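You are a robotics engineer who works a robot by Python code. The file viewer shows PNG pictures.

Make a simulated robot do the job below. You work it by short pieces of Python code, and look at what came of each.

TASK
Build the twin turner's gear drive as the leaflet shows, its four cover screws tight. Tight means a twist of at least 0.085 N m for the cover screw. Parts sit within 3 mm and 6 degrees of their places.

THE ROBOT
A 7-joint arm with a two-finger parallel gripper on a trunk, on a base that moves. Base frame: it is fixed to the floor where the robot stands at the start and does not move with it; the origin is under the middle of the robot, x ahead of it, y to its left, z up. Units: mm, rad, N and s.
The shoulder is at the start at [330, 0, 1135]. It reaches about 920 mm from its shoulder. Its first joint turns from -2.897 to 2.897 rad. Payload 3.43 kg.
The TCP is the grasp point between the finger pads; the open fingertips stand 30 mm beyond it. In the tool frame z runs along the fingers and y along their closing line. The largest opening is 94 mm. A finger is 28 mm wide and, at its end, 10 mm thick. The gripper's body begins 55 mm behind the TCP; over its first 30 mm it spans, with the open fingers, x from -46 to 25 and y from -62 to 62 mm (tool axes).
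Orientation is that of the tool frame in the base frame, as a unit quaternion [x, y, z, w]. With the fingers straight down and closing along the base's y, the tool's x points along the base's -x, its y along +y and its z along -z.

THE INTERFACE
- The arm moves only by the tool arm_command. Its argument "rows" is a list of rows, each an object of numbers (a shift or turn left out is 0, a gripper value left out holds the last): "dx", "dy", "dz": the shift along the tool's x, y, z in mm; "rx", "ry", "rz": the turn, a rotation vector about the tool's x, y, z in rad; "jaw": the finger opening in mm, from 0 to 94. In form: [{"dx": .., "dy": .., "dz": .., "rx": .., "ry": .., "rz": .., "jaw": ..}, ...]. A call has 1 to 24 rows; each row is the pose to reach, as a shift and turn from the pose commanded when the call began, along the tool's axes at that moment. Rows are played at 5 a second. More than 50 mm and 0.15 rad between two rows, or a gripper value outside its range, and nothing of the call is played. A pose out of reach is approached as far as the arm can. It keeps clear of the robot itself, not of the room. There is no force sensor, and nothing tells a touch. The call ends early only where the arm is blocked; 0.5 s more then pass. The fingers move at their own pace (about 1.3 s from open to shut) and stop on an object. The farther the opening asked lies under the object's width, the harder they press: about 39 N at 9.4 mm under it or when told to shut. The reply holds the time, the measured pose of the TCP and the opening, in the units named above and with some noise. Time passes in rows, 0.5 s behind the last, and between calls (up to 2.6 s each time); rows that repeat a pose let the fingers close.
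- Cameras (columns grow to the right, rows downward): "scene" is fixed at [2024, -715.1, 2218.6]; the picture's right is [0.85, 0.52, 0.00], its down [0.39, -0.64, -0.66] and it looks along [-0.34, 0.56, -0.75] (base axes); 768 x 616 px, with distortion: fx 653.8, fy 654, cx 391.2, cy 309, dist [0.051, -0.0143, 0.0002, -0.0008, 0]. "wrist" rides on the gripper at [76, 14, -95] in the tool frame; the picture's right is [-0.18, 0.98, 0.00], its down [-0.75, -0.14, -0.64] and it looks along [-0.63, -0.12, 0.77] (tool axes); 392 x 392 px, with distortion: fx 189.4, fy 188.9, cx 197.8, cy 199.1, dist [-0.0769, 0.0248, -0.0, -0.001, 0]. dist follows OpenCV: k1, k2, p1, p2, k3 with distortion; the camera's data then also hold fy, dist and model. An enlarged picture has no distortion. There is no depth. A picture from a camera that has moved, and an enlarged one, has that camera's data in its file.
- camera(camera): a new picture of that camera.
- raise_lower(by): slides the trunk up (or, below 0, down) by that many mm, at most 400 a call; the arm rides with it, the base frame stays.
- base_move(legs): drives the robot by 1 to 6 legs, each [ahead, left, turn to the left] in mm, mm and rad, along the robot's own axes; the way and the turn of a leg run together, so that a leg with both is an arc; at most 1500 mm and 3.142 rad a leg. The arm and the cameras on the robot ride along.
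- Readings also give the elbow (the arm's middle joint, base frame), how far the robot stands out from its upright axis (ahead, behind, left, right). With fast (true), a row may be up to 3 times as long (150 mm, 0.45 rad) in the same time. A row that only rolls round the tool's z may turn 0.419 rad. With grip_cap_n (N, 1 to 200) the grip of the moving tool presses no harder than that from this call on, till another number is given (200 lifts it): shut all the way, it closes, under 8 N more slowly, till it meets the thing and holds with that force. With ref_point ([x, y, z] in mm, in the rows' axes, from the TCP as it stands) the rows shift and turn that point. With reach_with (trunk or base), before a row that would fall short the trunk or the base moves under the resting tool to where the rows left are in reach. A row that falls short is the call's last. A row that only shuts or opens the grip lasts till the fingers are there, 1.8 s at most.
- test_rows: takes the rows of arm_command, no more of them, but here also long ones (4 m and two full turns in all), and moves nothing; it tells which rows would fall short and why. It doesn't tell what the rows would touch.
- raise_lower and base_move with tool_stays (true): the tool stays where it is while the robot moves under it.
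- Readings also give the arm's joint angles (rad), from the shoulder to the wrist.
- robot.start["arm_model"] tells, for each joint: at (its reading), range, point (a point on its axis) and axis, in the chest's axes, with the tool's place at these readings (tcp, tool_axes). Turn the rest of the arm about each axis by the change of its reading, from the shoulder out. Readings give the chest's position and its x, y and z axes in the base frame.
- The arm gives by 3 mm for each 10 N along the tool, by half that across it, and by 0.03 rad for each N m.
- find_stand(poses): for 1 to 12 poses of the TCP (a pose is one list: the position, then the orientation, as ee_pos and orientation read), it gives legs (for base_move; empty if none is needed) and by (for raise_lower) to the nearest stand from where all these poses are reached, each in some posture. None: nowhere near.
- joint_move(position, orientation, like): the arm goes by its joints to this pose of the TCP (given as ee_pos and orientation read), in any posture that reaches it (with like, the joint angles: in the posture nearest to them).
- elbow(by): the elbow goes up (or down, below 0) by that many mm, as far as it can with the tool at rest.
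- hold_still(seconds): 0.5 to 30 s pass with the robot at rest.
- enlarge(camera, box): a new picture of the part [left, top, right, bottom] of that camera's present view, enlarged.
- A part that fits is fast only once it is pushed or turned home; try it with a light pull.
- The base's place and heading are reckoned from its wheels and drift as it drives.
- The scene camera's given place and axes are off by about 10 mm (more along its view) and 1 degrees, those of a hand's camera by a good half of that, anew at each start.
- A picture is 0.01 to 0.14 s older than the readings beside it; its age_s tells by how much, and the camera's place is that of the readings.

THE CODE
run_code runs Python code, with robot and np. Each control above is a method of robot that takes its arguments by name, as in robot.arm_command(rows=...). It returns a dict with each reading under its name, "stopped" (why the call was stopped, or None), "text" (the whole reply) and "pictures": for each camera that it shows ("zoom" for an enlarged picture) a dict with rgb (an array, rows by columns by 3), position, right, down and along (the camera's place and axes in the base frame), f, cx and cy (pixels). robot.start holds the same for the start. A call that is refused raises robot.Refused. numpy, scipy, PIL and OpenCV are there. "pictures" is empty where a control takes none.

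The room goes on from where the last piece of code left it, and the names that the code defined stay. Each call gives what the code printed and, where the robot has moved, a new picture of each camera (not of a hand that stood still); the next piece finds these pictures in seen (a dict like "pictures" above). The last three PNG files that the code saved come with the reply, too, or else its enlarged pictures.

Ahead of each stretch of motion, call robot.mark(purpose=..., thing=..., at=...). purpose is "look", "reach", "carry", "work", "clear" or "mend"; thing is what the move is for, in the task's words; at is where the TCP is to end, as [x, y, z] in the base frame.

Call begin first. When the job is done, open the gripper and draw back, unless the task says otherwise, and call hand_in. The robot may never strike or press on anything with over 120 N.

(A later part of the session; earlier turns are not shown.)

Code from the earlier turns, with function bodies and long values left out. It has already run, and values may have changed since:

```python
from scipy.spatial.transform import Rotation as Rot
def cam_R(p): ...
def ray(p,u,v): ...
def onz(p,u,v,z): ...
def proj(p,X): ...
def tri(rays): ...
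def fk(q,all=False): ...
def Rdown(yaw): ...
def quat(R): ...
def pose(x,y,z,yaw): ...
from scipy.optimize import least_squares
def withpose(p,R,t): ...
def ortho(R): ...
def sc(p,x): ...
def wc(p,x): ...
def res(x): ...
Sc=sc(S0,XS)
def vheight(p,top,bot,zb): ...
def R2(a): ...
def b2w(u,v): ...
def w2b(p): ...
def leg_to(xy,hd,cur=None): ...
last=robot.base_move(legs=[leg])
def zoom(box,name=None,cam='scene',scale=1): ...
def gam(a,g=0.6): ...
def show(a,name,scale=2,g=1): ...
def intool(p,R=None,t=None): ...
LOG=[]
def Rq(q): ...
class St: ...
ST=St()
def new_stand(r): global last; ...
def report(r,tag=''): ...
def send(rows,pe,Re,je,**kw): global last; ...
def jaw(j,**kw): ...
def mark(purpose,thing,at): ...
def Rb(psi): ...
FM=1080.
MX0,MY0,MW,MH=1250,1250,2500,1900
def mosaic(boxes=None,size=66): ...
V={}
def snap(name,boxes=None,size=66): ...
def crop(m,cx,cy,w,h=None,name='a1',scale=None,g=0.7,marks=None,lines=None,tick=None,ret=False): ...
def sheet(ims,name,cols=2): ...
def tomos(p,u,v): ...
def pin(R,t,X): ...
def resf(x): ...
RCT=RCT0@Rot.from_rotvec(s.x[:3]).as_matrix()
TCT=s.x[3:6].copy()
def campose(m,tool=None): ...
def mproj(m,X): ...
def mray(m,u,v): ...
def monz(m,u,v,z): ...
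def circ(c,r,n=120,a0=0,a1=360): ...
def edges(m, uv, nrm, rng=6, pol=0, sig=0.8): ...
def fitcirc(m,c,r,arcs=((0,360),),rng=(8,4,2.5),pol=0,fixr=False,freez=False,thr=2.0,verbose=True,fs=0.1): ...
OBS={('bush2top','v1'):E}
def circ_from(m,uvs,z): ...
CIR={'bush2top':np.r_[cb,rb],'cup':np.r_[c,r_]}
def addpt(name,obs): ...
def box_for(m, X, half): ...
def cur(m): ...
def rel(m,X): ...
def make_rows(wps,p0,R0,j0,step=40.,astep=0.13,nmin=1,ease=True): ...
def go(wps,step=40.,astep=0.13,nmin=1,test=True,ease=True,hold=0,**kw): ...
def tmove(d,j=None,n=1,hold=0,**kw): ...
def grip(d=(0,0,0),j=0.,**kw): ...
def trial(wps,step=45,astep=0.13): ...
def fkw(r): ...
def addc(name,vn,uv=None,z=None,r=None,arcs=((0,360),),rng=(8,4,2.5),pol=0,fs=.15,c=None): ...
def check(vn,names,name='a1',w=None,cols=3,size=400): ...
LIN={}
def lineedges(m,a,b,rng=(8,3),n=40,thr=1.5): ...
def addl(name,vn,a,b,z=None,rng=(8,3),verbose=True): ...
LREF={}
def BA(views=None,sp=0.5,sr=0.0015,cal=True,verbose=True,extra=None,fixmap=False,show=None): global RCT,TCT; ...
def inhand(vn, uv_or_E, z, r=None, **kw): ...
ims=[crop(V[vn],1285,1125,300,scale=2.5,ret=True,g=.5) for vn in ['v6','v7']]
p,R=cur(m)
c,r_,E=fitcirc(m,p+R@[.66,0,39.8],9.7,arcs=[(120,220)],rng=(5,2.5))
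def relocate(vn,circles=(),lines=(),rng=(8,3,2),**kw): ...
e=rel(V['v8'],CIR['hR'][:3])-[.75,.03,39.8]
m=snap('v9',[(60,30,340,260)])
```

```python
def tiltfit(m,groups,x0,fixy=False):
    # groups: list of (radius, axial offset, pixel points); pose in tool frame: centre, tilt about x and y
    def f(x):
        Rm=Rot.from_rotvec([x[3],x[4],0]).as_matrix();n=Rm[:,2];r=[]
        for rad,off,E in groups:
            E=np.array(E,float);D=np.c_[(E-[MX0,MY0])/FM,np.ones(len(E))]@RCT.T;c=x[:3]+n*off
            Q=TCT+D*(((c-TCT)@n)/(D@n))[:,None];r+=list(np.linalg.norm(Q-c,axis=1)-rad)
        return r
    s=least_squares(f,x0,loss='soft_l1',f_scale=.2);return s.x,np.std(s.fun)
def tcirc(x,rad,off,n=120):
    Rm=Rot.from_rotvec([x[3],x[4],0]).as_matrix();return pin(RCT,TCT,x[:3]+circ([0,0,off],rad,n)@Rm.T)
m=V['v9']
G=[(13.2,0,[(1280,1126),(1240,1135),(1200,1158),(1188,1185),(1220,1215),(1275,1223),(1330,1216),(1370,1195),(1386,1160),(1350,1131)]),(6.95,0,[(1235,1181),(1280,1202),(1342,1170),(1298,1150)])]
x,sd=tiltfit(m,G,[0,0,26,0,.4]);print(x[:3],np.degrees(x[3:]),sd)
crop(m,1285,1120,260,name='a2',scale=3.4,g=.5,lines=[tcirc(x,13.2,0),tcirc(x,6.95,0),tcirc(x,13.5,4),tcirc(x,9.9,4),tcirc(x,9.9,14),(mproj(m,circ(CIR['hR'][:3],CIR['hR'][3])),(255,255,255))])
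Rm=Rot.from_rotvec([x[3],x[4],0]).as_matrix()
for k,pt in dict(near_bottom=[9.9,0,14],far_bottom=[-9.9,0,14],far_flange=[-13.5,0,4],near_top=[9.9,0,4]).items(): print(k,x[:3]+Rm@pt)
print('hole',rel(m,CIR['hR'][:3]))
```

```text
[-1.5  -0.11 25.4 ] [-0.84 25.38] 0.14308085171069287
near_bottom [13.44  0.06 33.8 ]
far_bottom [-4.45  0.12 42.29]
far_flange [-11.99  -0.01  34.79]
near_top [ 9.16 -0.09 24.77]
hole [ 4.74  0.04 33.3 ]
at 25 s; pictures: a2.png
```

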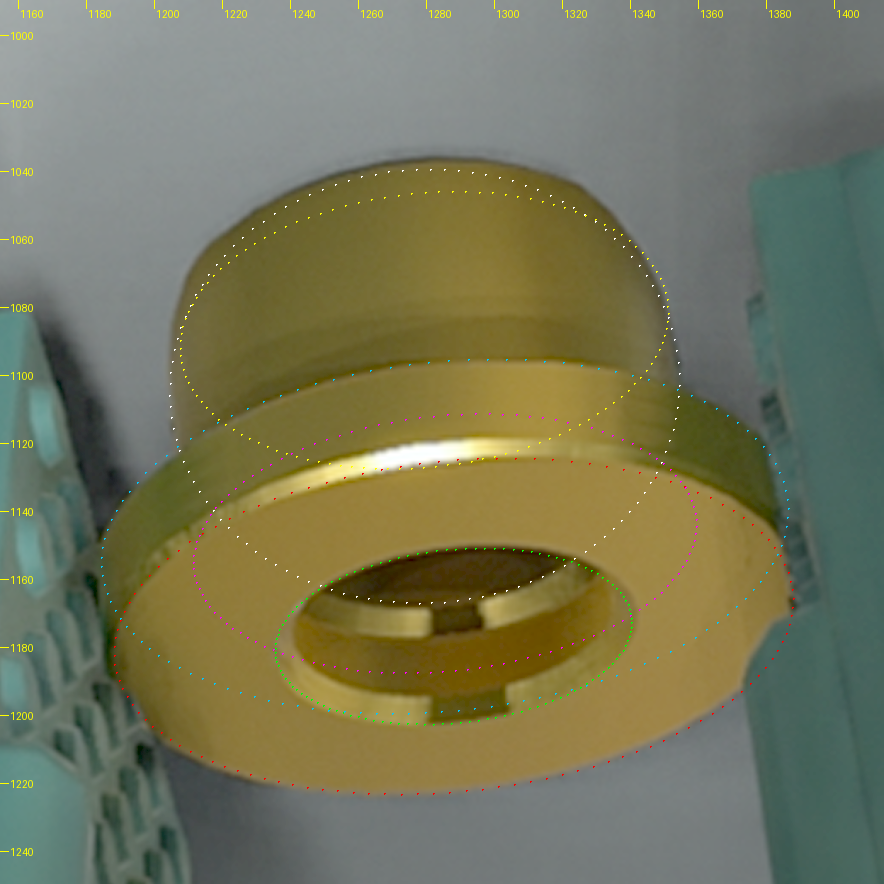

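```python
mark('mend','bush (brass)',ST.p+ST.R@[1.7,0,-8.3])
r=go([(ST.p+ST.R@[1.5,0,-4],None,None,2.2),(ST.p+ST.R@[1.7,0,-8.3],None,None,2.2)],ease=False)
m=snap('v10',[(60,30,340,260)])
relocate('v10',['iR'],[('eR',-12,12),('eB',-10,50),('eF',-10,40)])
BA(views=['v6','v7','v10'],cal=False,fixmap=True,verbose=False);print(rel(m,CIR['hR'][:3]))
crop(m,1285,1120,260,name='a2',scale=3.4,g=.5,lines=[(mproj(m,circ(CIR['hR'][:3],CIR['hR'][3])),(255,255,255))])
```

```text
t=25.9 stopped=None fk=[1258.35   71.9   901.08] ee=[1257.1, 72.7, 900.2] fk-cmd=[-0.87 -1.49 -0.45] rot(mrad,tool)=[ 0.07  0.81 -2.74] grip=25.4 q=[-0.689, 1.422, -1.585, 2.225, -1.698, 1.649, 0.157] trunk=[-335.0, 275.0]
[-1.39 -0.22 36.97]
at 26 s; pictures: scene, wrist, a2.png
```

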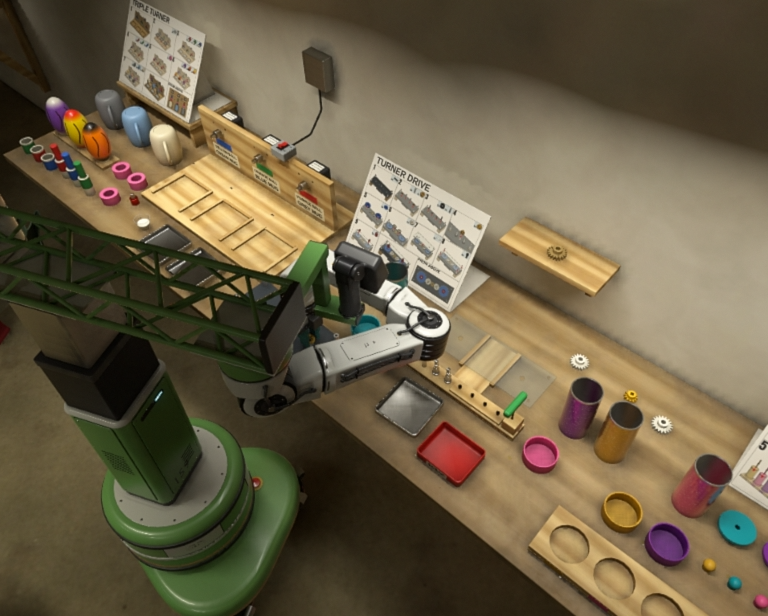

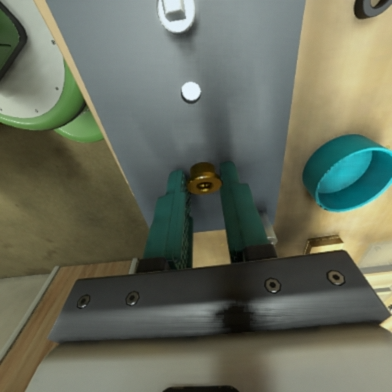

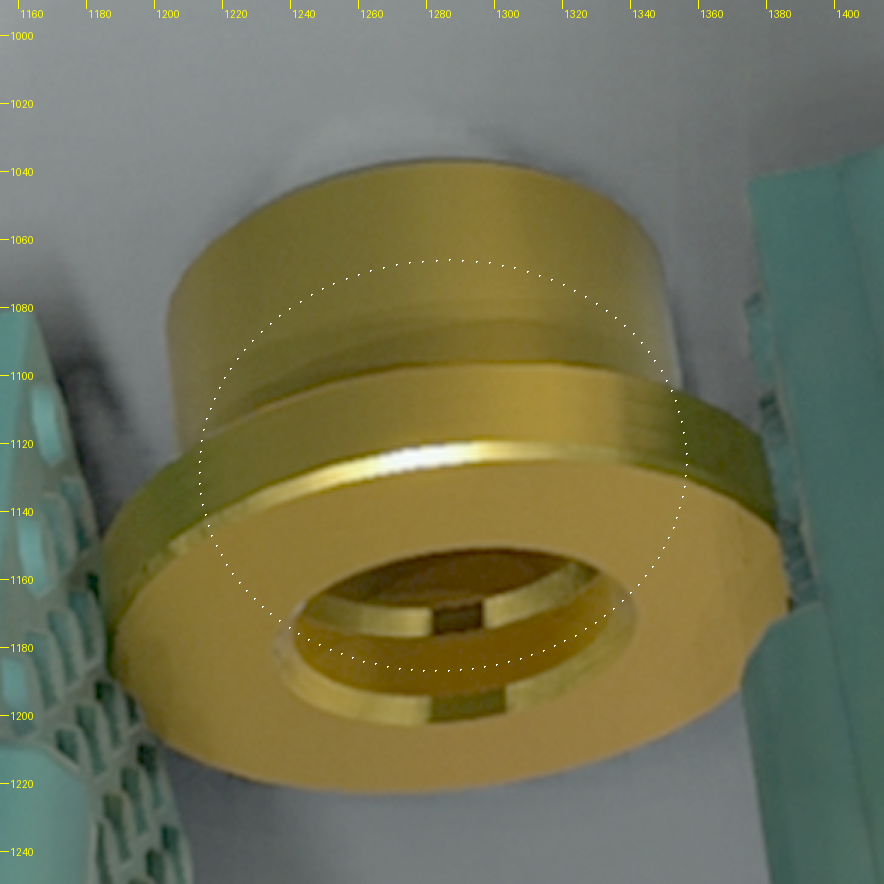

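```python
def tedges(m,x,rad,off,a0,a1,rng=4,thr=2.,pol=0):
    Rm=Rot.from_rotvec([x[3],x[4],0]).as_matrix();n=max(8,int((a1-a0)/4))
    P=lambda a,b:pin(RCT,TCT,x[:3]+circ([0,0,off],rad,n,a,b)@Rm.T)
    uv=P(a0,a1);t=P(a0+.5,a1+.5)-uv;t/=np.linalg.norm(t,axis=1)[:,None];nr=np.stack([t[:,1],-t[:,0]],1)
    nr*=np.sign(((uv-pin(RCT,TCT,x[:3]+Rm@[0,0,off]))*nr).sum(1))[:,None]
    e,w=edges(m,uv,nr,rng,pol);return e[w>thr]
xa=np.array([.66,0,26.2,0,0]);xb=x.copy()
spec=lambda L:[('top',13.2,0,110,250,3),('ch',6.95,0,0,360,2.5),('fl',13.5,4,-60,60,3),('bot',9.9,L,-50,50,5)]
Ea={k:tedges(V['v6'],xa,r_,o,a0,a1,g) for k,r_,o,a0,a1,g in spec(14)}
Eb={k:tedges(V['v10'],xb,r_,o,a0,a1,g) for k,r_,o,a0,a1,g in spec(15.5)}
def fj(y):
    Rt,Rc,Rf,tf,Rb_,L=y[10:];r=[]
    for xx,Es in [(y[:5],Ea),(y[5:10],Eb)]:
        Rm=Rot.from_rotvec([xx[3],xx[4],0]).as_matrix();n=Rm[:,2]
        for k,rad,off in [('top',Rt,0),('ch',Rc,0),('fl',Rf,tf),('bot',Rb_,L)]:
            E=Es[k];D=np.c_[(E-[MX0,MY0])/FM,np.ones(len(E))]@RCT.T;c=xx[:3]+n*off
            Q=TCT+D*(((c-TCT)@n)/(D@n))[:,None];r+=list((np.linalg.norm(Q-c,axis=1)-rad)/.1)
    r+=[(y[2]-26.2)/.1,y[3]/.002,y[4]/.005,(Rf-Rt-.2)/.1]
    return r
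s=least_squares(fj,np.r_[xa,xb,13.2,6.95,13.5,4,9.9,14],loss='soft_l1');y=s.x;print(y[:3],np.degrees(y[3:5]),y[5:8],np.degrees(y[8:10]),y[10:],s.cost,len(s.fun))
Rt,Rc,Rf,tf,Rb_,L=y[10:]
sheet([crop(V[vn],1285,1125,240,scale=3.2,g=.5,ret=True,lines=[np.concatenate(list(E.values())),np.concatenate([tcirc(xx,Rt,0),tcirc(xx,Rc,0),tcirc(xx,Rf,tf),tcirc(xx,Rb_,L)])]) for vn,xx,E in [('v6',y[:5],Ea),('v10',y[5:10],Eb)]],'a1')
```

```text
[ 0.89  0.02 26.19] [0.03 0.8 ] [-1.39 -0.04 25.24] [ 0.54 26.34] [13.29  7.08 13.52  3.93  9.55 15.78] 53.74804587909683 313
at 26 s; pictures: a1.png
```

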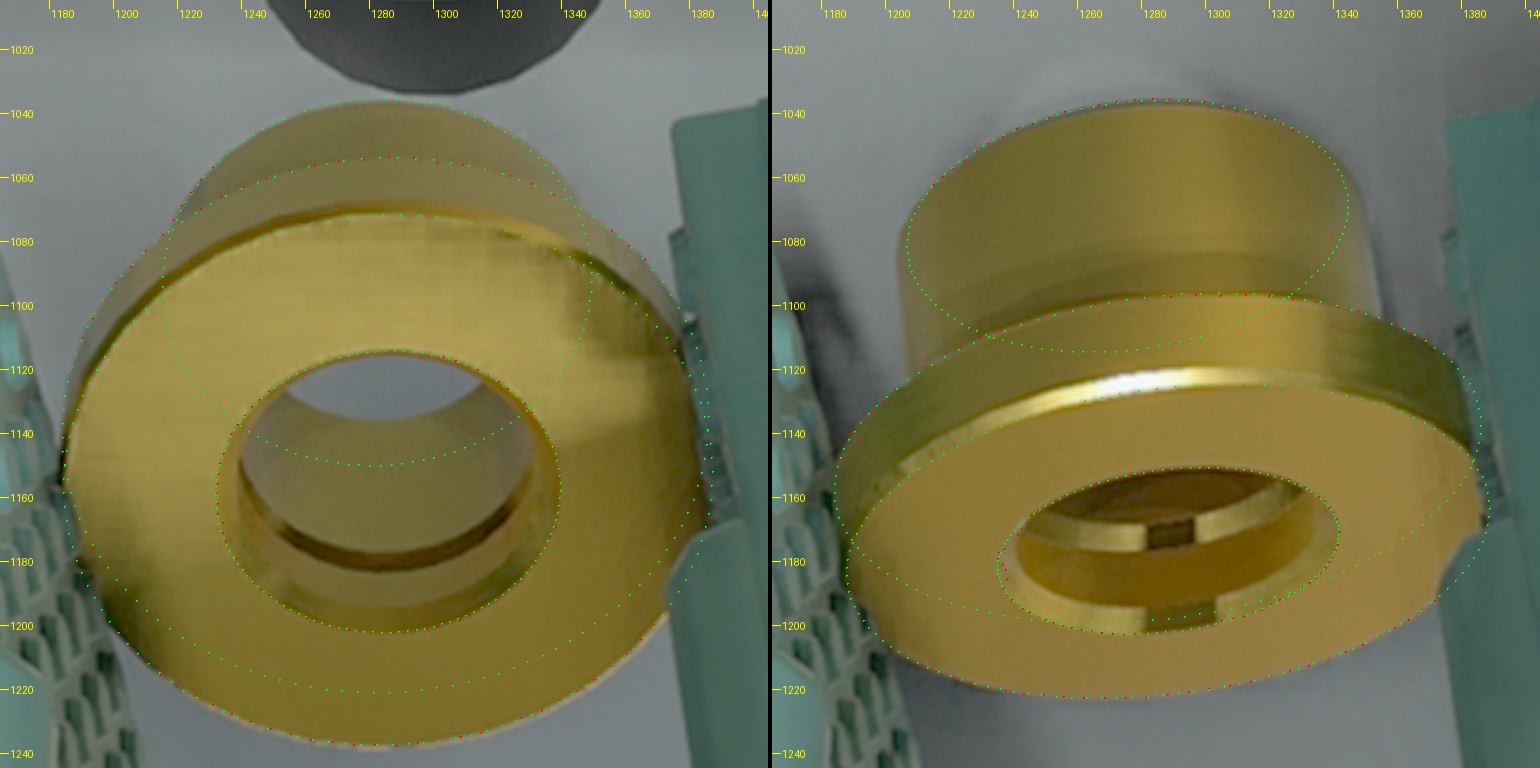

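```python
ZPL=cur(V['v7'])[0][2]-41.7;print(ZPL)
ex=lambda g:[(g('hR')[2]-ZPL)/0.2]
BA(extra=ex,show=['v6','v7','v10'])
m=V['v10'];p0,R0=cur(m);h=CIR['hR'];print(rel(m,h[:3]),rel(V['v7'],h[:3]),np.linalg.norm(CIR['hR'][:2]-CIR['iR'][:2]))
tl=np.radians(26.0);fe=np.array([-2.95,0,43.63]);ex_=R0[:,0].copy();ex_[2]=0;ex_/=np.linalg.norm(ex_)
dp=ST.p-p0;dR=R0.T@ST.R
W=[]
for s_,dep,gap in [(0.12,3.5,2.5),(0.3,3,0),(0.5,2.8,0),(0.7,2.6,0),(0.85,2.6,0),(1,2.8,0),(1,4.,0.3)]:
    th_=tl*(1-s_);R=R0@Rot.from_rotvec([0,-tl*s_,0]).as_matrix()
    X=h[:3]+ex_*(-h[3]+0.45+dep*np.tan(th_)-0.5+gap)+[0,0,-dep]
    W.append((X-R@fe+dp,R@dR))
print(trial(W,step=5,astep=.06))
```

```text
862.3325283076882
cost 50.6 cam rot [ 0.39 -0.27  0.45] +- [0.09 0.09 0.07] t [ 81.52  10.81 -90.42] +- [1.78 0.26 0.54] pad [ 1.33 -0.14] fing rms 1.0
  v6 [-0.05  0.26  0.14] [-0.41  0.65 -1.29] {'hR': 0.2, 'iR': 0.2, 'tcup': 0.2, 'eF': 0.1, 'eB': 0.1, 'eR': 0.1} {'rk1': 0.3, 'rk2': 0.4}
  v7 [-0.29 -0.29  0.09] [0.38 0.31 1.33] {'iR': 0.2, 'hR': 0.4, 'tcup': 0.2, 'eF': 0.1, 'eB': 0.1, 'eR': 0.1} {'rk1': 0.3, 'rk2': 0.4}
  v10 [ 0.02  0.21 -0.06] [ 0.01  0.23 -0.8 ] {'iR': 0.2, 'eR': 0.1, 'eB': 0.1, 'eF': 0.1} {}
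  hR [1260.62   71.37  862.37] d=20.31 [1.76 0.38 0.2 ]
  iR [1199.01   84.57  862.37] d=12.36 [1.76 0.39 0.21]
  tcup [1338.04  211.89  836.72] d=80.80 [1.98 0.86 1.03]
  rk1 [1466.68  178.03  819.9 ]
  rk2 [1474.89  226.98  819.9 ]
  eB ang -12.08 [ -3.37 862.37]
  eF ang -12.15 [  4.17 862.37]
  eR ang 77.96 [  9.48 862.37]
[-2.38 -0.36 38.64] [ 5.05  2.03 41.54] 63.0052126833967
every row is in reach
at 26 s; pictures: scene, wrist
```

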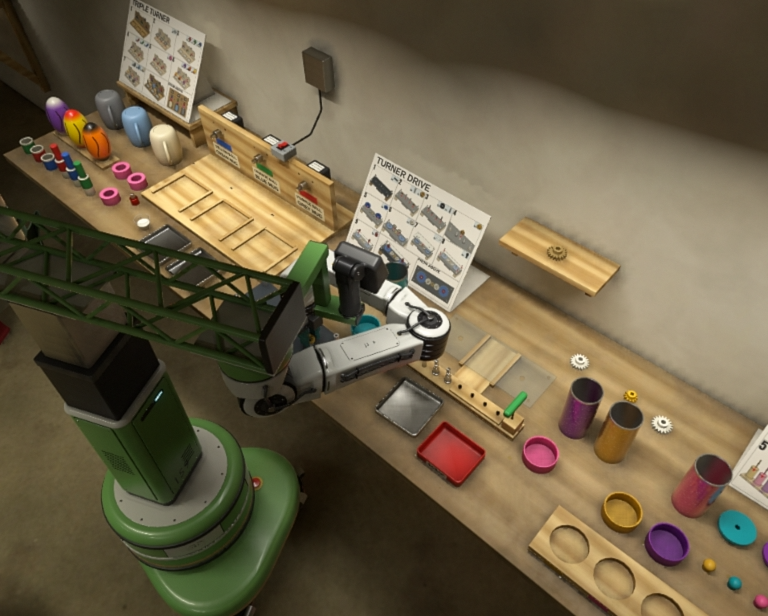

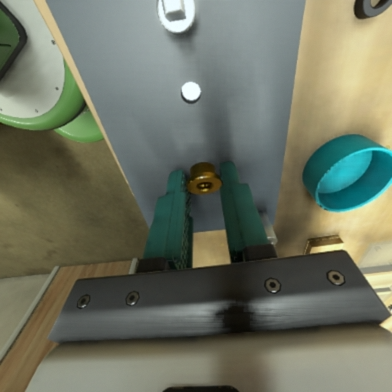

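```python
mark('mend','bush (brass)',W[-1][0])
r=go(W[:-1],step=4,astep=.05,ease=False)
m=snap('v11',[(20,0,372,260)]);show(m['rgb'],'a1',0.45)
crop(m,1285,1100,300,name='a2',scale=3,g=.5,lines=[(mproj(m,circ(CIR['hR'][:3],CIR['hR'][3])),(255,255,255))])
```

```text
t=28.3 stopped=None fk=[1248.81   73.53  898.18] ee=[1249.0, 73.3, 897.8] fk-cmd=[-1.29 -1.03  0.15] rot(mrad,tool)=[-0.12  0.75 -1.54] grip=25.4 q=[-0.99, 1.464, -1.667, 2.002, -1.592, 1.967, 0.269] trunk=[-335.0, 275.0]
at 28 s; pictures: scene, wrist, a1.png, a2.png
```

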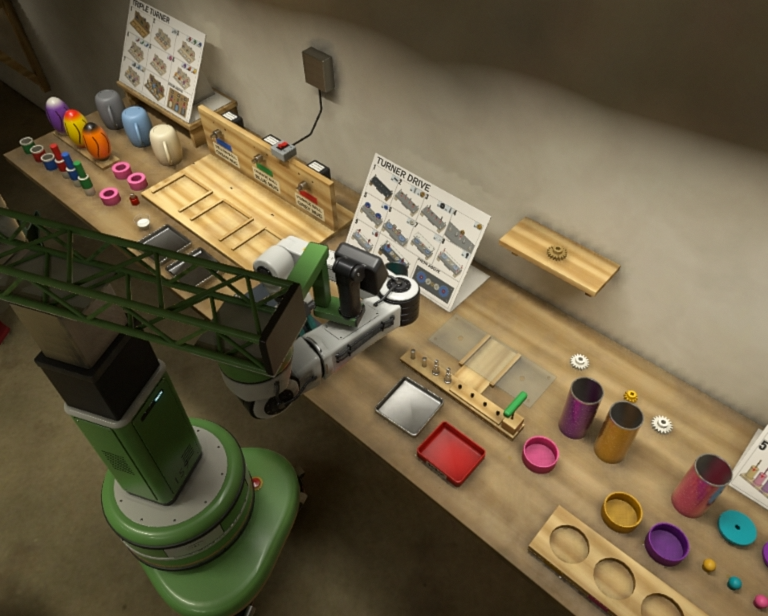

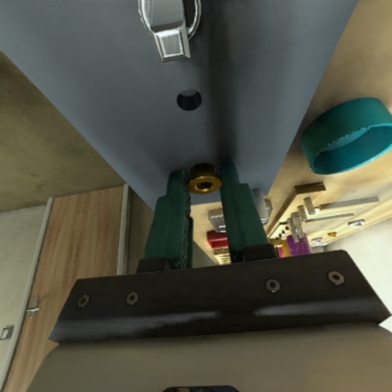

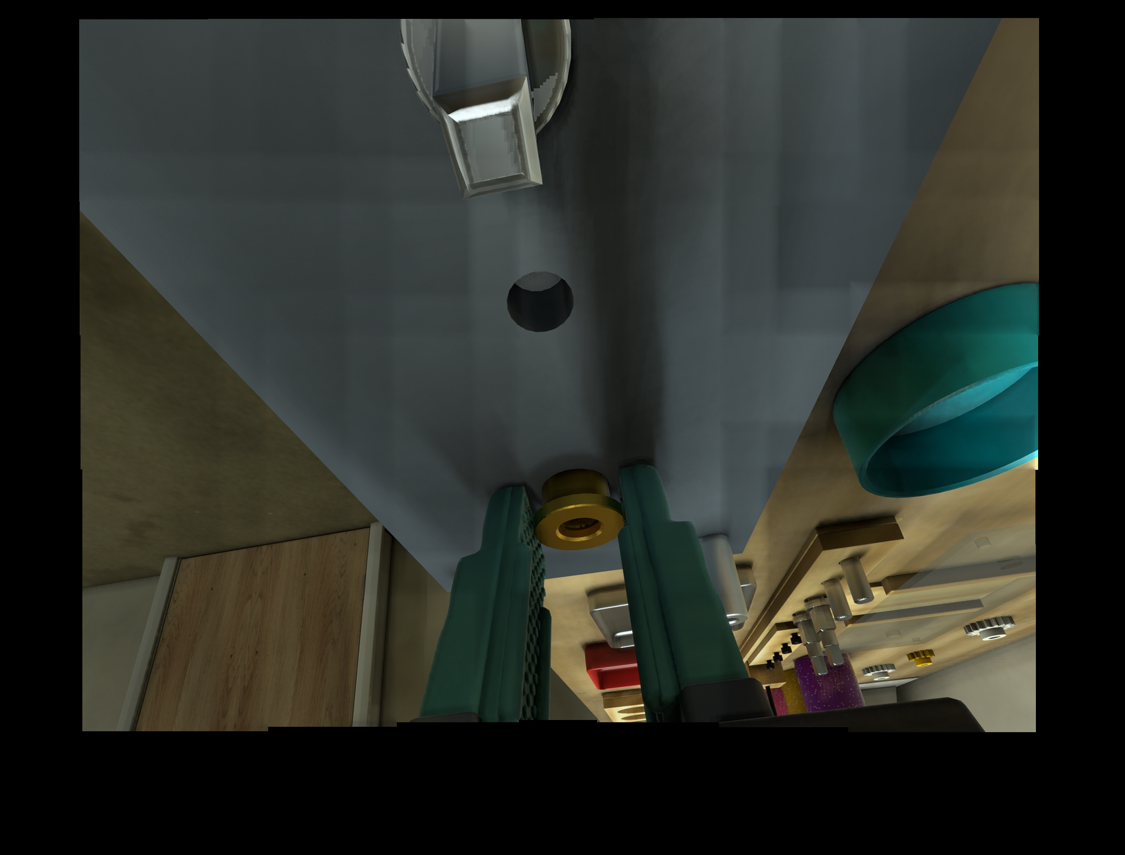

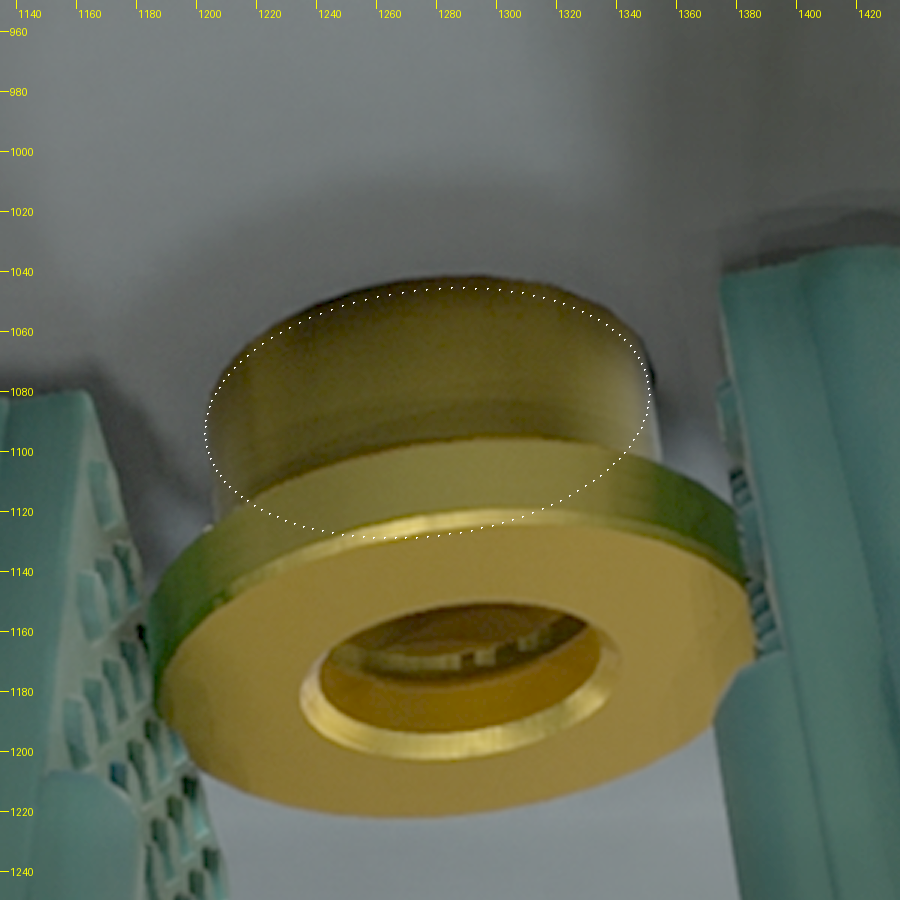

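```python
relocate('v11',['iR',('tcup',[(100,260)])],[('eR',-12,12),('eB',-10,70),('eF',-10,70)])
BA(extra=ex,show=['v11']);print(rel(m,CIR['hR'][:3]))
tb=np.array([-1.39,0,25.24]);n_=np.array([np.sin(np.radians(26.3)),0,np.cos(np.radians(26.3))]);p,R=cur(m);print('bottom centre',p+R@(tb+15.8*n_),'axis',R@n_,'finger corner',p+R@[14,0,30])
crop(m,1980,1420,680,400,name='a2',g=.7,scale=1.8)
```

```text
cost 54.4 cam rot [ 0.45 -0.26  0.47] +- [0.08 0.09 0.07] t [ 81.51  10.76 -90.36] +- [1.05 0.25 0.52] pad [1.3  0.03] fing rms 1.1
  v11 [ 0.6  -0.39  0.1 ] [0.65 0.39 0.  ] {'iR': 0.2, 'tcup': 0.2, 'eR': 0.1, 'eB': 0.2, 'eF': 0.2} {}
  iR [1198.77   84.69  862.35] d=12.34 [1.03 0.3  0.2 ]
  tcup [1338.59  212.64  835.66] d=81.20 [1.15 0.66 0.42]
  eB ang -12.11 [ -3.35 862.35]
  eF ang -12.13 [  4.28 862.36]
  eR ang 77.94 [  9.93 862.36]
[ 5.79  0.14 37.13]
bottom centre [1261.43   71.17  860.39] axis [-0.01  0.   -1.  ] finger corner [1249.93   73.09  865.18]
at 28 s; pictures: a2.png
```

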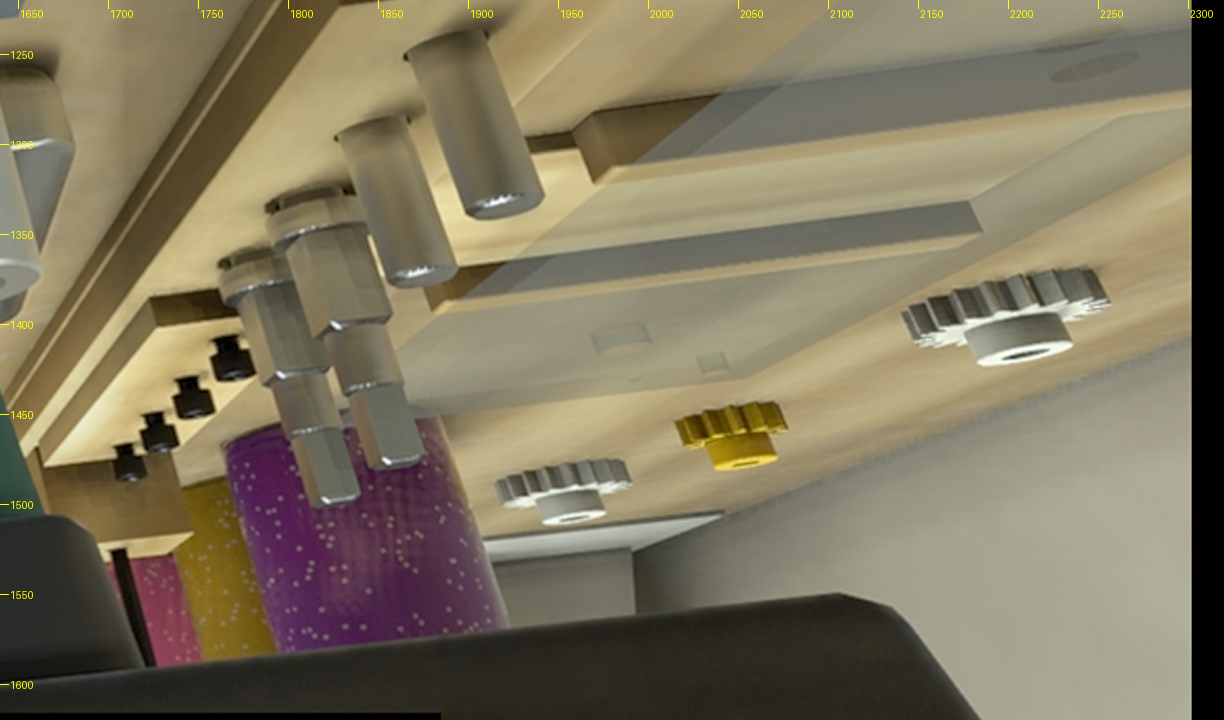

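```python
mark('mend','bush (brass)',ST.p+[-.4,0,-2.3])
d=ST.R.T@np.array([-.4,0,-2.3])
r=grip(d,36.)
m=snap('v12',[(140,130,270,260)])
crop(m,1285,1100,400,name='a2',scale=2.2,g=.5,lines=[(mproj(m,circ(CIR['hR'][:3]+[0,0,4],13.3)),(255,255,255))])
```

```text
t=29.2 stopped=None fk=[1248.97   74.63  896.14] ee=[1248.2, 74.0, 895.4] fk-cmd=[-0.72  0.08  0.41] rot(mrad,tool)=[-1.13 -1.29  0.66] grip=36.1 q=[-0.99, 1.463, -1.672, 1.998, -1.597, 1.965, 0.267] trunk=[-335.0, 275.0]
at 29 s; pictures: scene, wrist, a2.png
```

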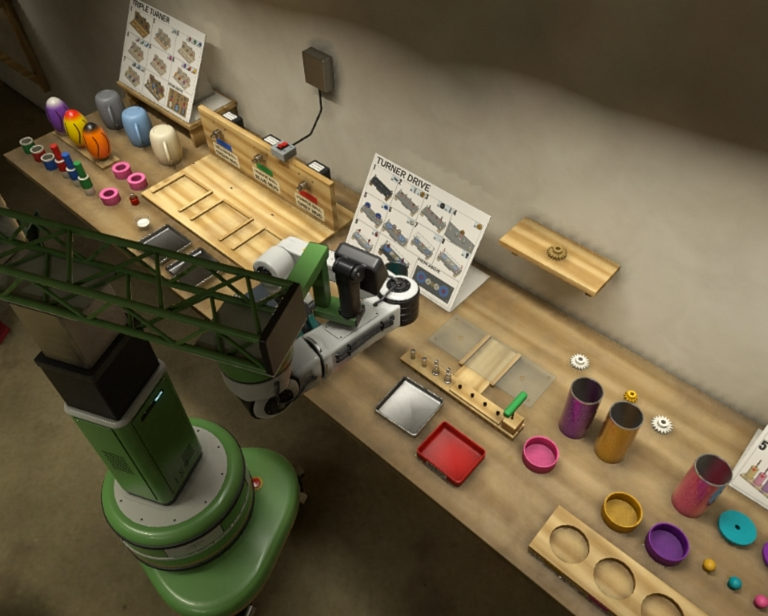

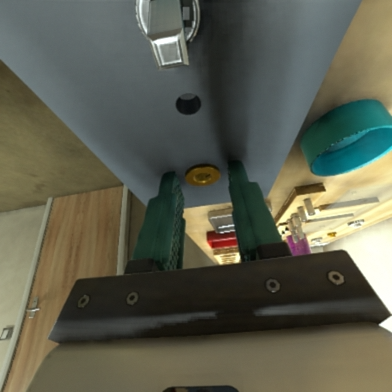

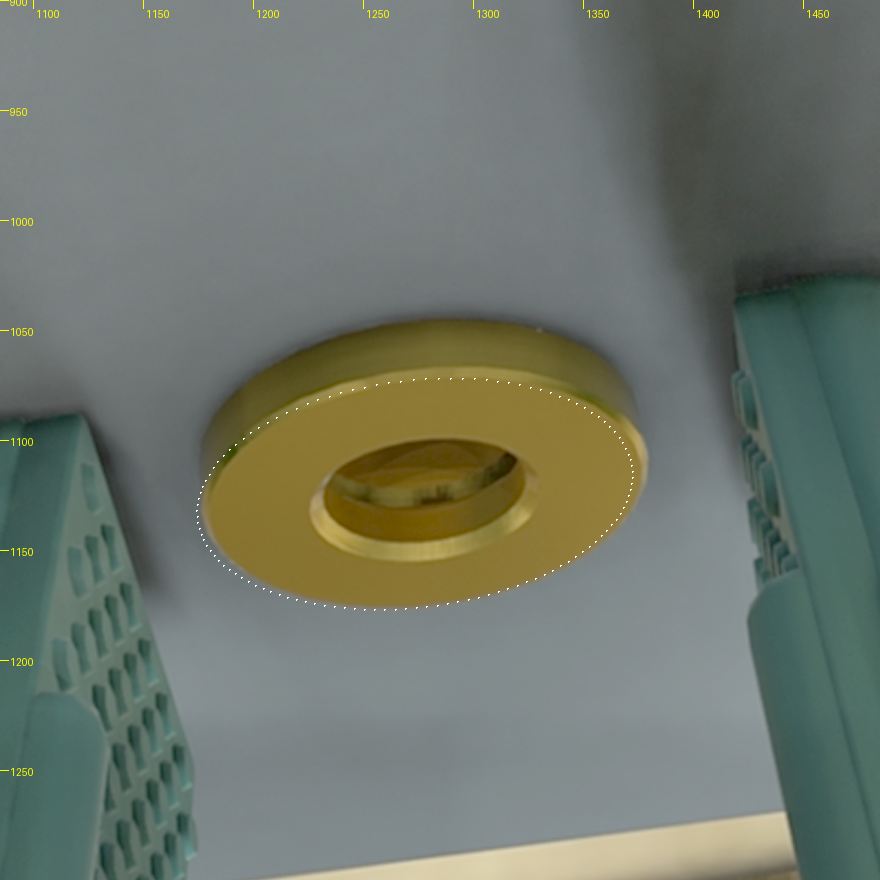

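```python
mark('reach','bush (brass)',[1105,242,842])
Rmid=ST.R@Rot.from_rotvec([0,.12,0]).as_matrix()
r=go([(ST.p+[-8,4,40],Rmid,None,25),([1185,150,960],None,40.),([1110,238,930],Rb(-2))],step=40)
m=snap('v13');show(m['rgb'],'a1',0.5)
```

```text
Traceback (most recent call last):
  File "code55", line 4, in <module>
    r=go([(ST.p+[-8,4,40],Rmid,None,25),([1185,150,960],None,40.),([1110,238,930],Rb(-2))],step=40)
  File "code34", line 33, in go
    if 'every row is in reach' not in t['text']: raise RuntimeError('NOT SENT: '+t['text'])
                                                 ^^^^^^^^^^^^^^^^^^^^^^^^^^^^^^^^^^^^^^^^^^
RuntimeError: NOT SENT: would fall short: row 3, 4, 5 (row 3: the arm would meet the robot's body; short by 18.0 mm and 0.0 rad; another posture of the arm reaches the last pose; with reach_with the robot looks for a place from which the rows are in reach)
at 29 s; pictures: scene, wrist
```

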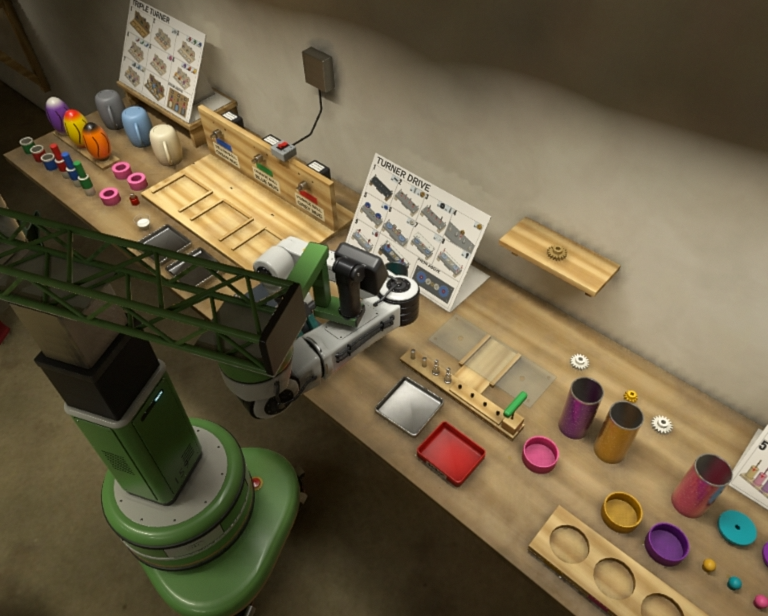

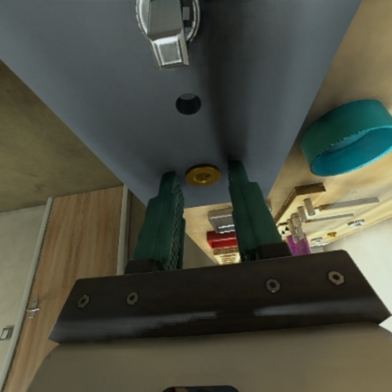

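```python
print(last['elbow'])
for L in LOG: print(L['r']['elbow'],L['r']['ee_pos'])
for za,zb,Rm_ in [(25,935,Rb(-1)),(25,925,Rb(-1)),(25,925,Rmid),(20,915,Rmid)]:
    print(za,zb,trial([(ST.p+[-4,4,za],Rmid),([1200,140,zb],Rm_),([1110,238,zb-10],Rb(-2)),([1105,242,842],)]))
```

```text
[1484.6, 144.1, 1091.8]
[1764.3, -247.1, 1162.8] [1935.7, 35.4, 967.8]
[1761.3, -154.3, 1112.8] [1977.7, 90.5, 883.8]
[1756.9, -144.1, 1089.5] [1982.1, 90.7, 842.2]
[1755.2, -144.5, 1091.4] [1983.3, 92.1, 842.2]
[1748.4, -138.1, 1210.9] [1528.9, 107.8, 1010.3]
[1584.9, 102.1, 1108.6] [1256.9, 68.1, 946.2]
[1592.1, 91.0, 1086.7] [1265.3, 68.7, 903.0]
[1590.7, 96.5, 1084.6] [1259.4, 70.9, 903.6]
[1588.9, 91.3, 1080.8] [1263.0, 71.2, 896.7]
[1586.1, 98.8, 1085.8] [1257.1, 72.7, 900.2]
[1487.2, 142.2, 1095.0] [1249.0, 73.3, 897.8]
[1484.6, 144.1, 1091.8] [1248.2, 74.0, 895.4]
25 935 every row is in reach
25 925 every row is in reach
25 925 every row is in reach
20 915 every row is in reach
at 29 s; pictures: scene, wrist
```

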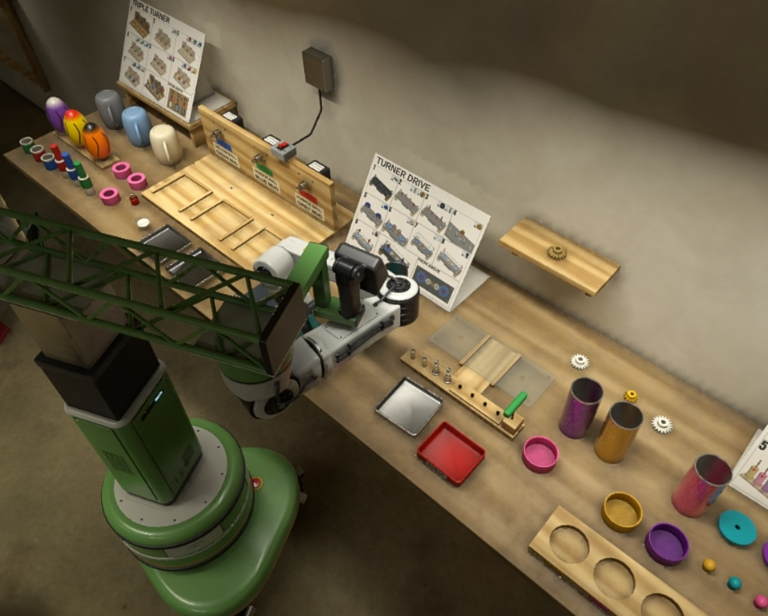

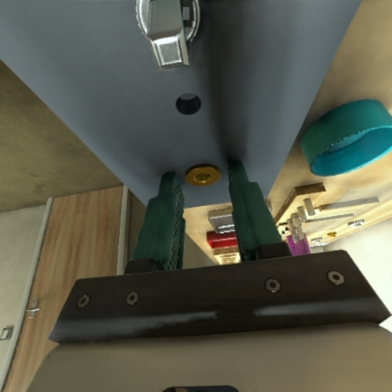

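```python
r=go([(ST.p+[-4,4,25],Rmid,None,25),([1200,140,935],Rb(-1),40.),([1110,238,925],Rb(-2))],step=40)
print(r['elbow'])
m=snap('v13');show(m['rgb'],'a1',0.5)
```

```text
t=31.3 stopped=None fk=[1107.47  235.63  924.22] ee=[1109.3, 236.5, 925.3] fk-cmd=[-2.53 -2.37 -0.78] rot(mrad,tool)=[ 1.66  2.87 -5.04] grip=40.0 q=[-1.154, 1.431, -1.422, 1.442, -1.728, 1.696, -0.145] trunk=[-335.0, 275.0]
[1427.2, 152.5, 1093.8]
at 31 s; pictures: scene, wrist, a1.png
```

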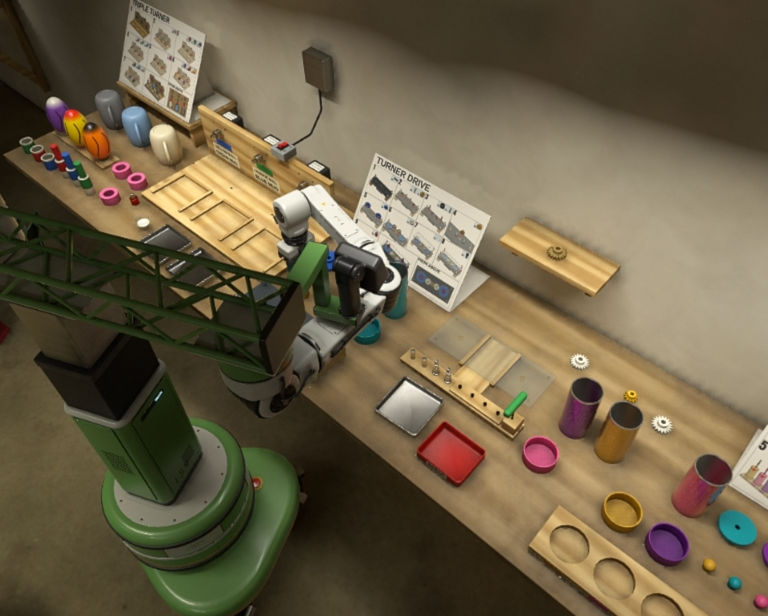

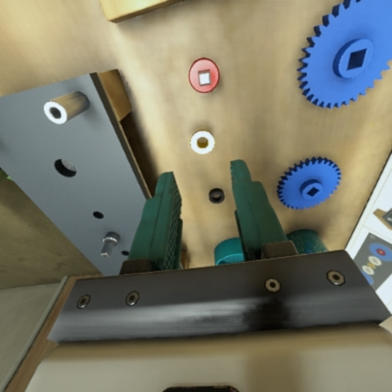

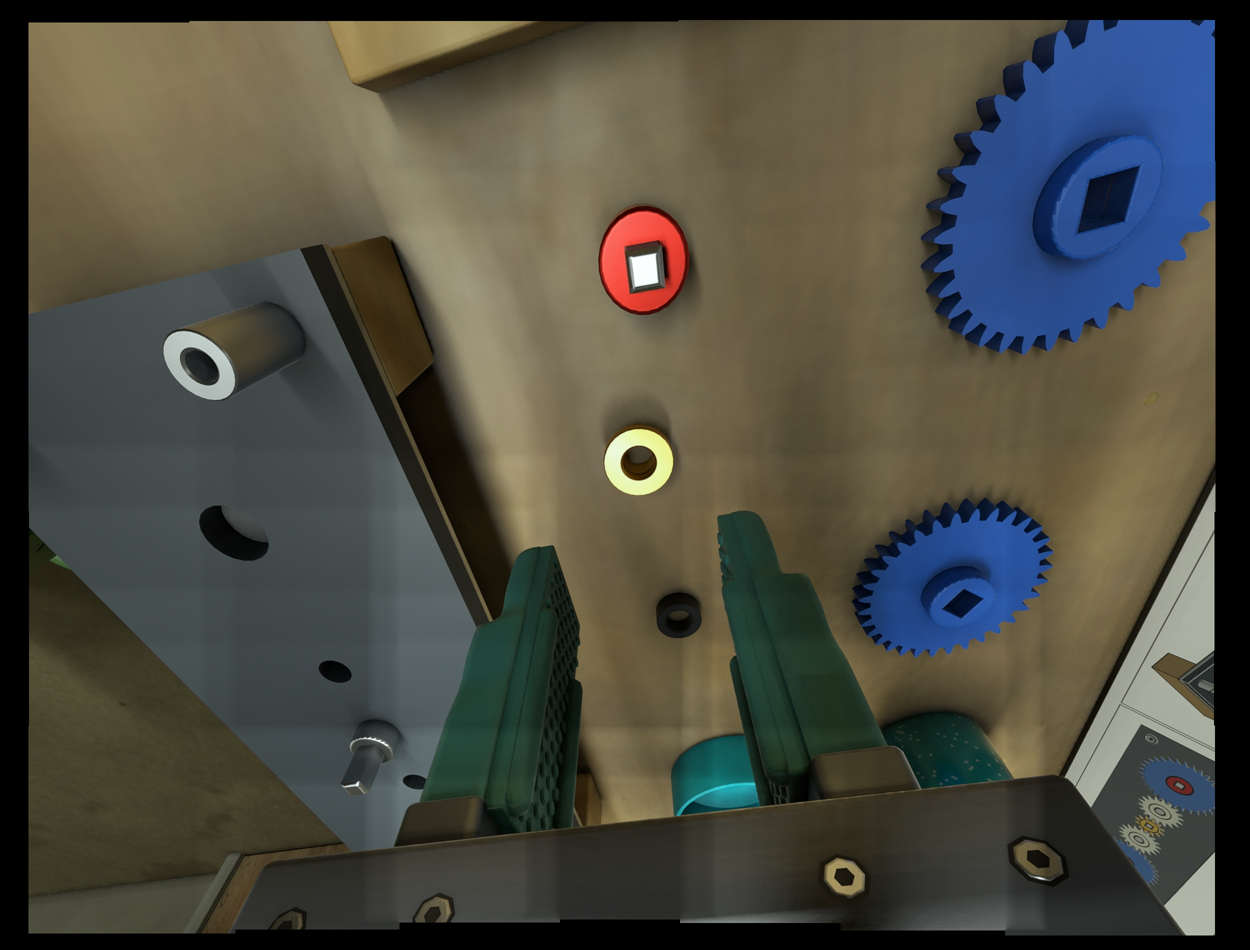

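```python
for i,b in enumerate([[0,85,128,188],[90,60,250,188],[640,512,768,615]]):
    z=zoom(b);show(z['rgb'],'a%d'%(i+1),1.3,.6)
```

```text
at 31 s; pictures: a1.png, a2.png, a3.png
```

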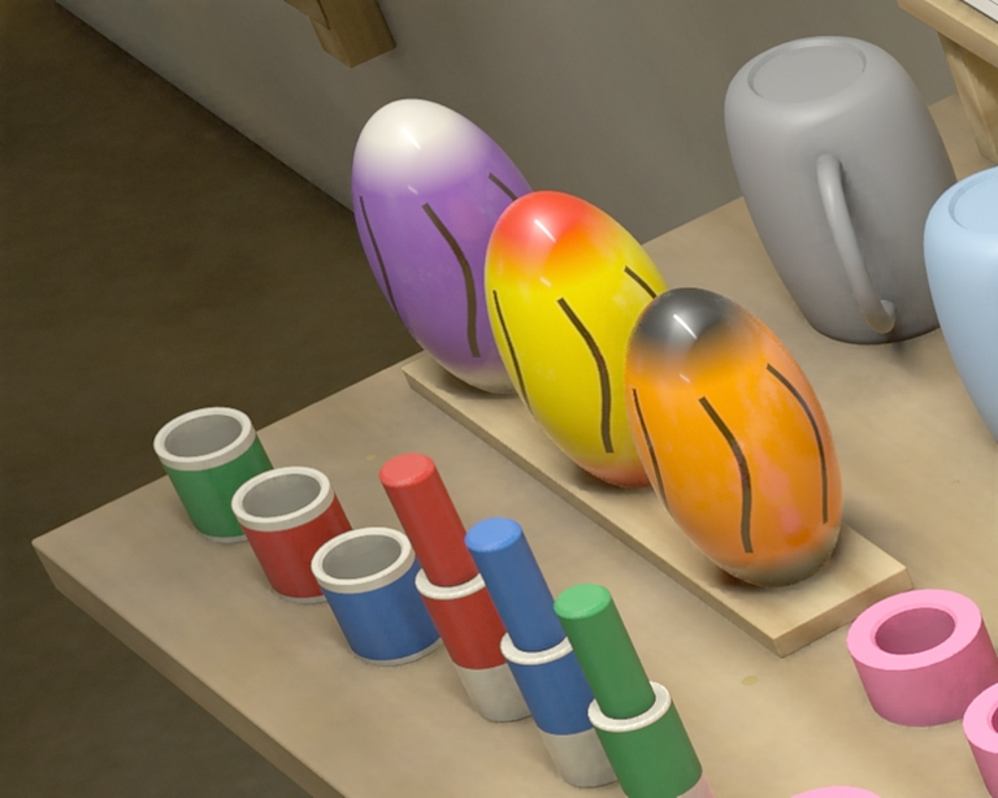

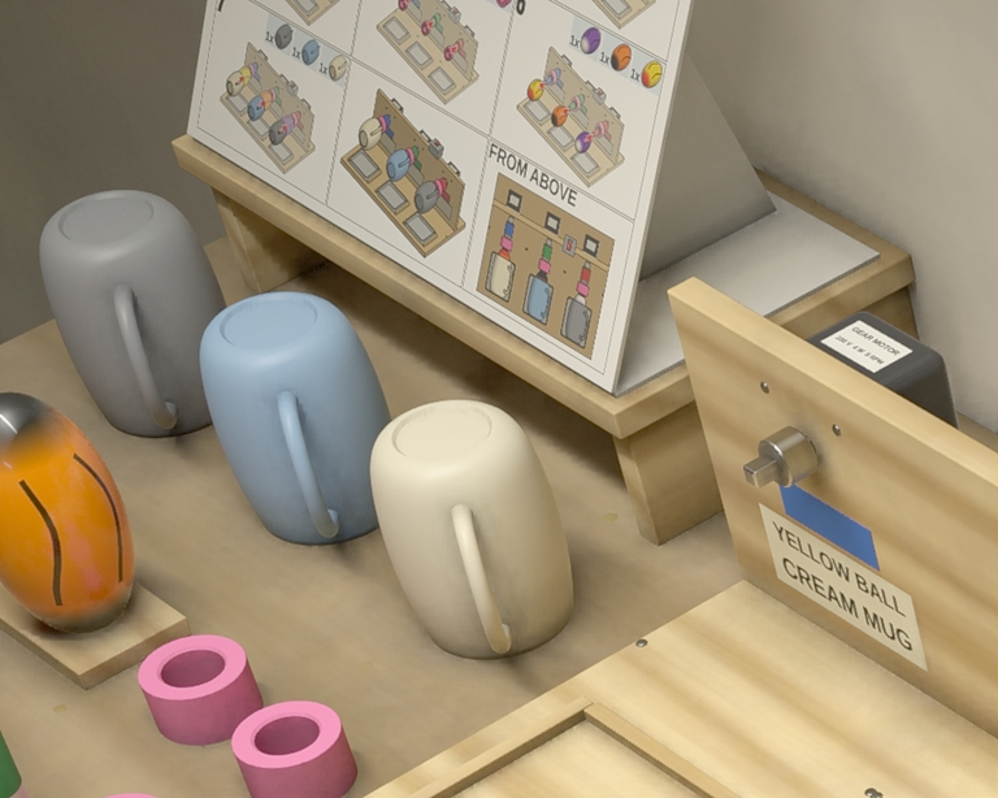

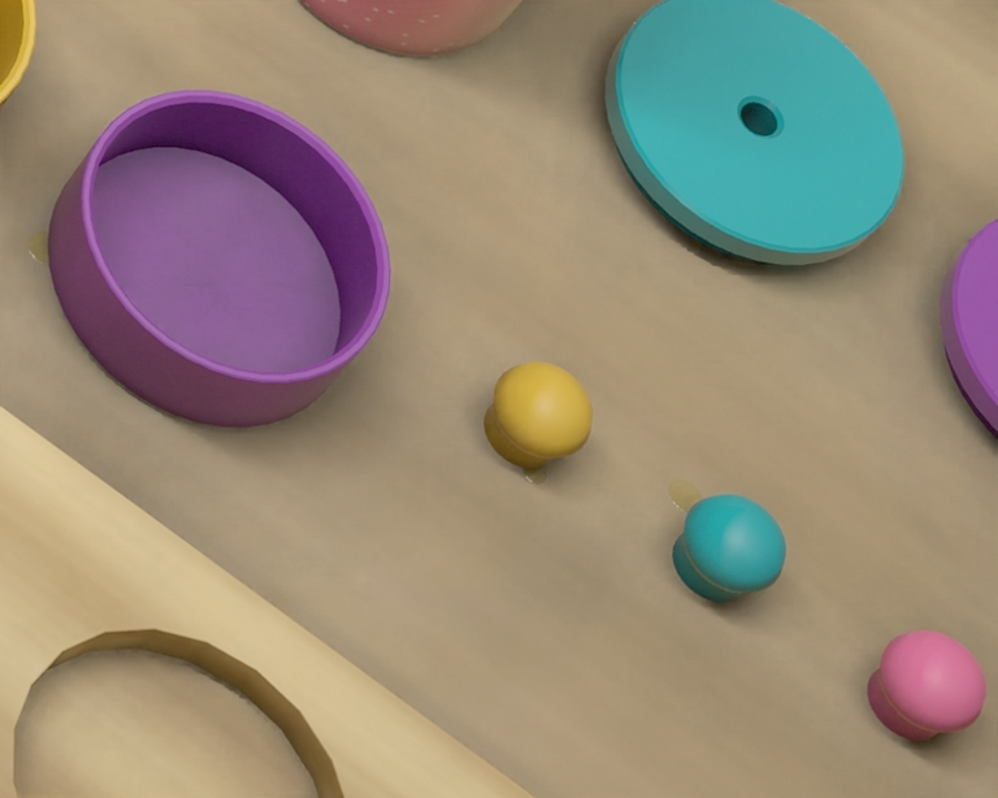

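```python
crop(V['v1'],1750,1400,1400,700,name='a1',scale=.9,g=.6)
crop(V['v2'],1350,1400,1400,700,name='a2',scale=.9,g=.6)
crop(V['v0'],1750,1400,1400,700,name='a3',scale=.9,g=.6)
for uv in [(768,616),(768,500),(768,430),(620,616)]: print(uv,w2b(onz(Sc,*uv,800)))
```

```text
(768, 616) [1257.27  155.16]
(768, 500) [1164.19  399.95]
(768, 430) [1095.11  579.5 ]
(620, 616) [1041.26  -43.33]
at 31 s; pictures: a1.png, a2.png, a3.png
```

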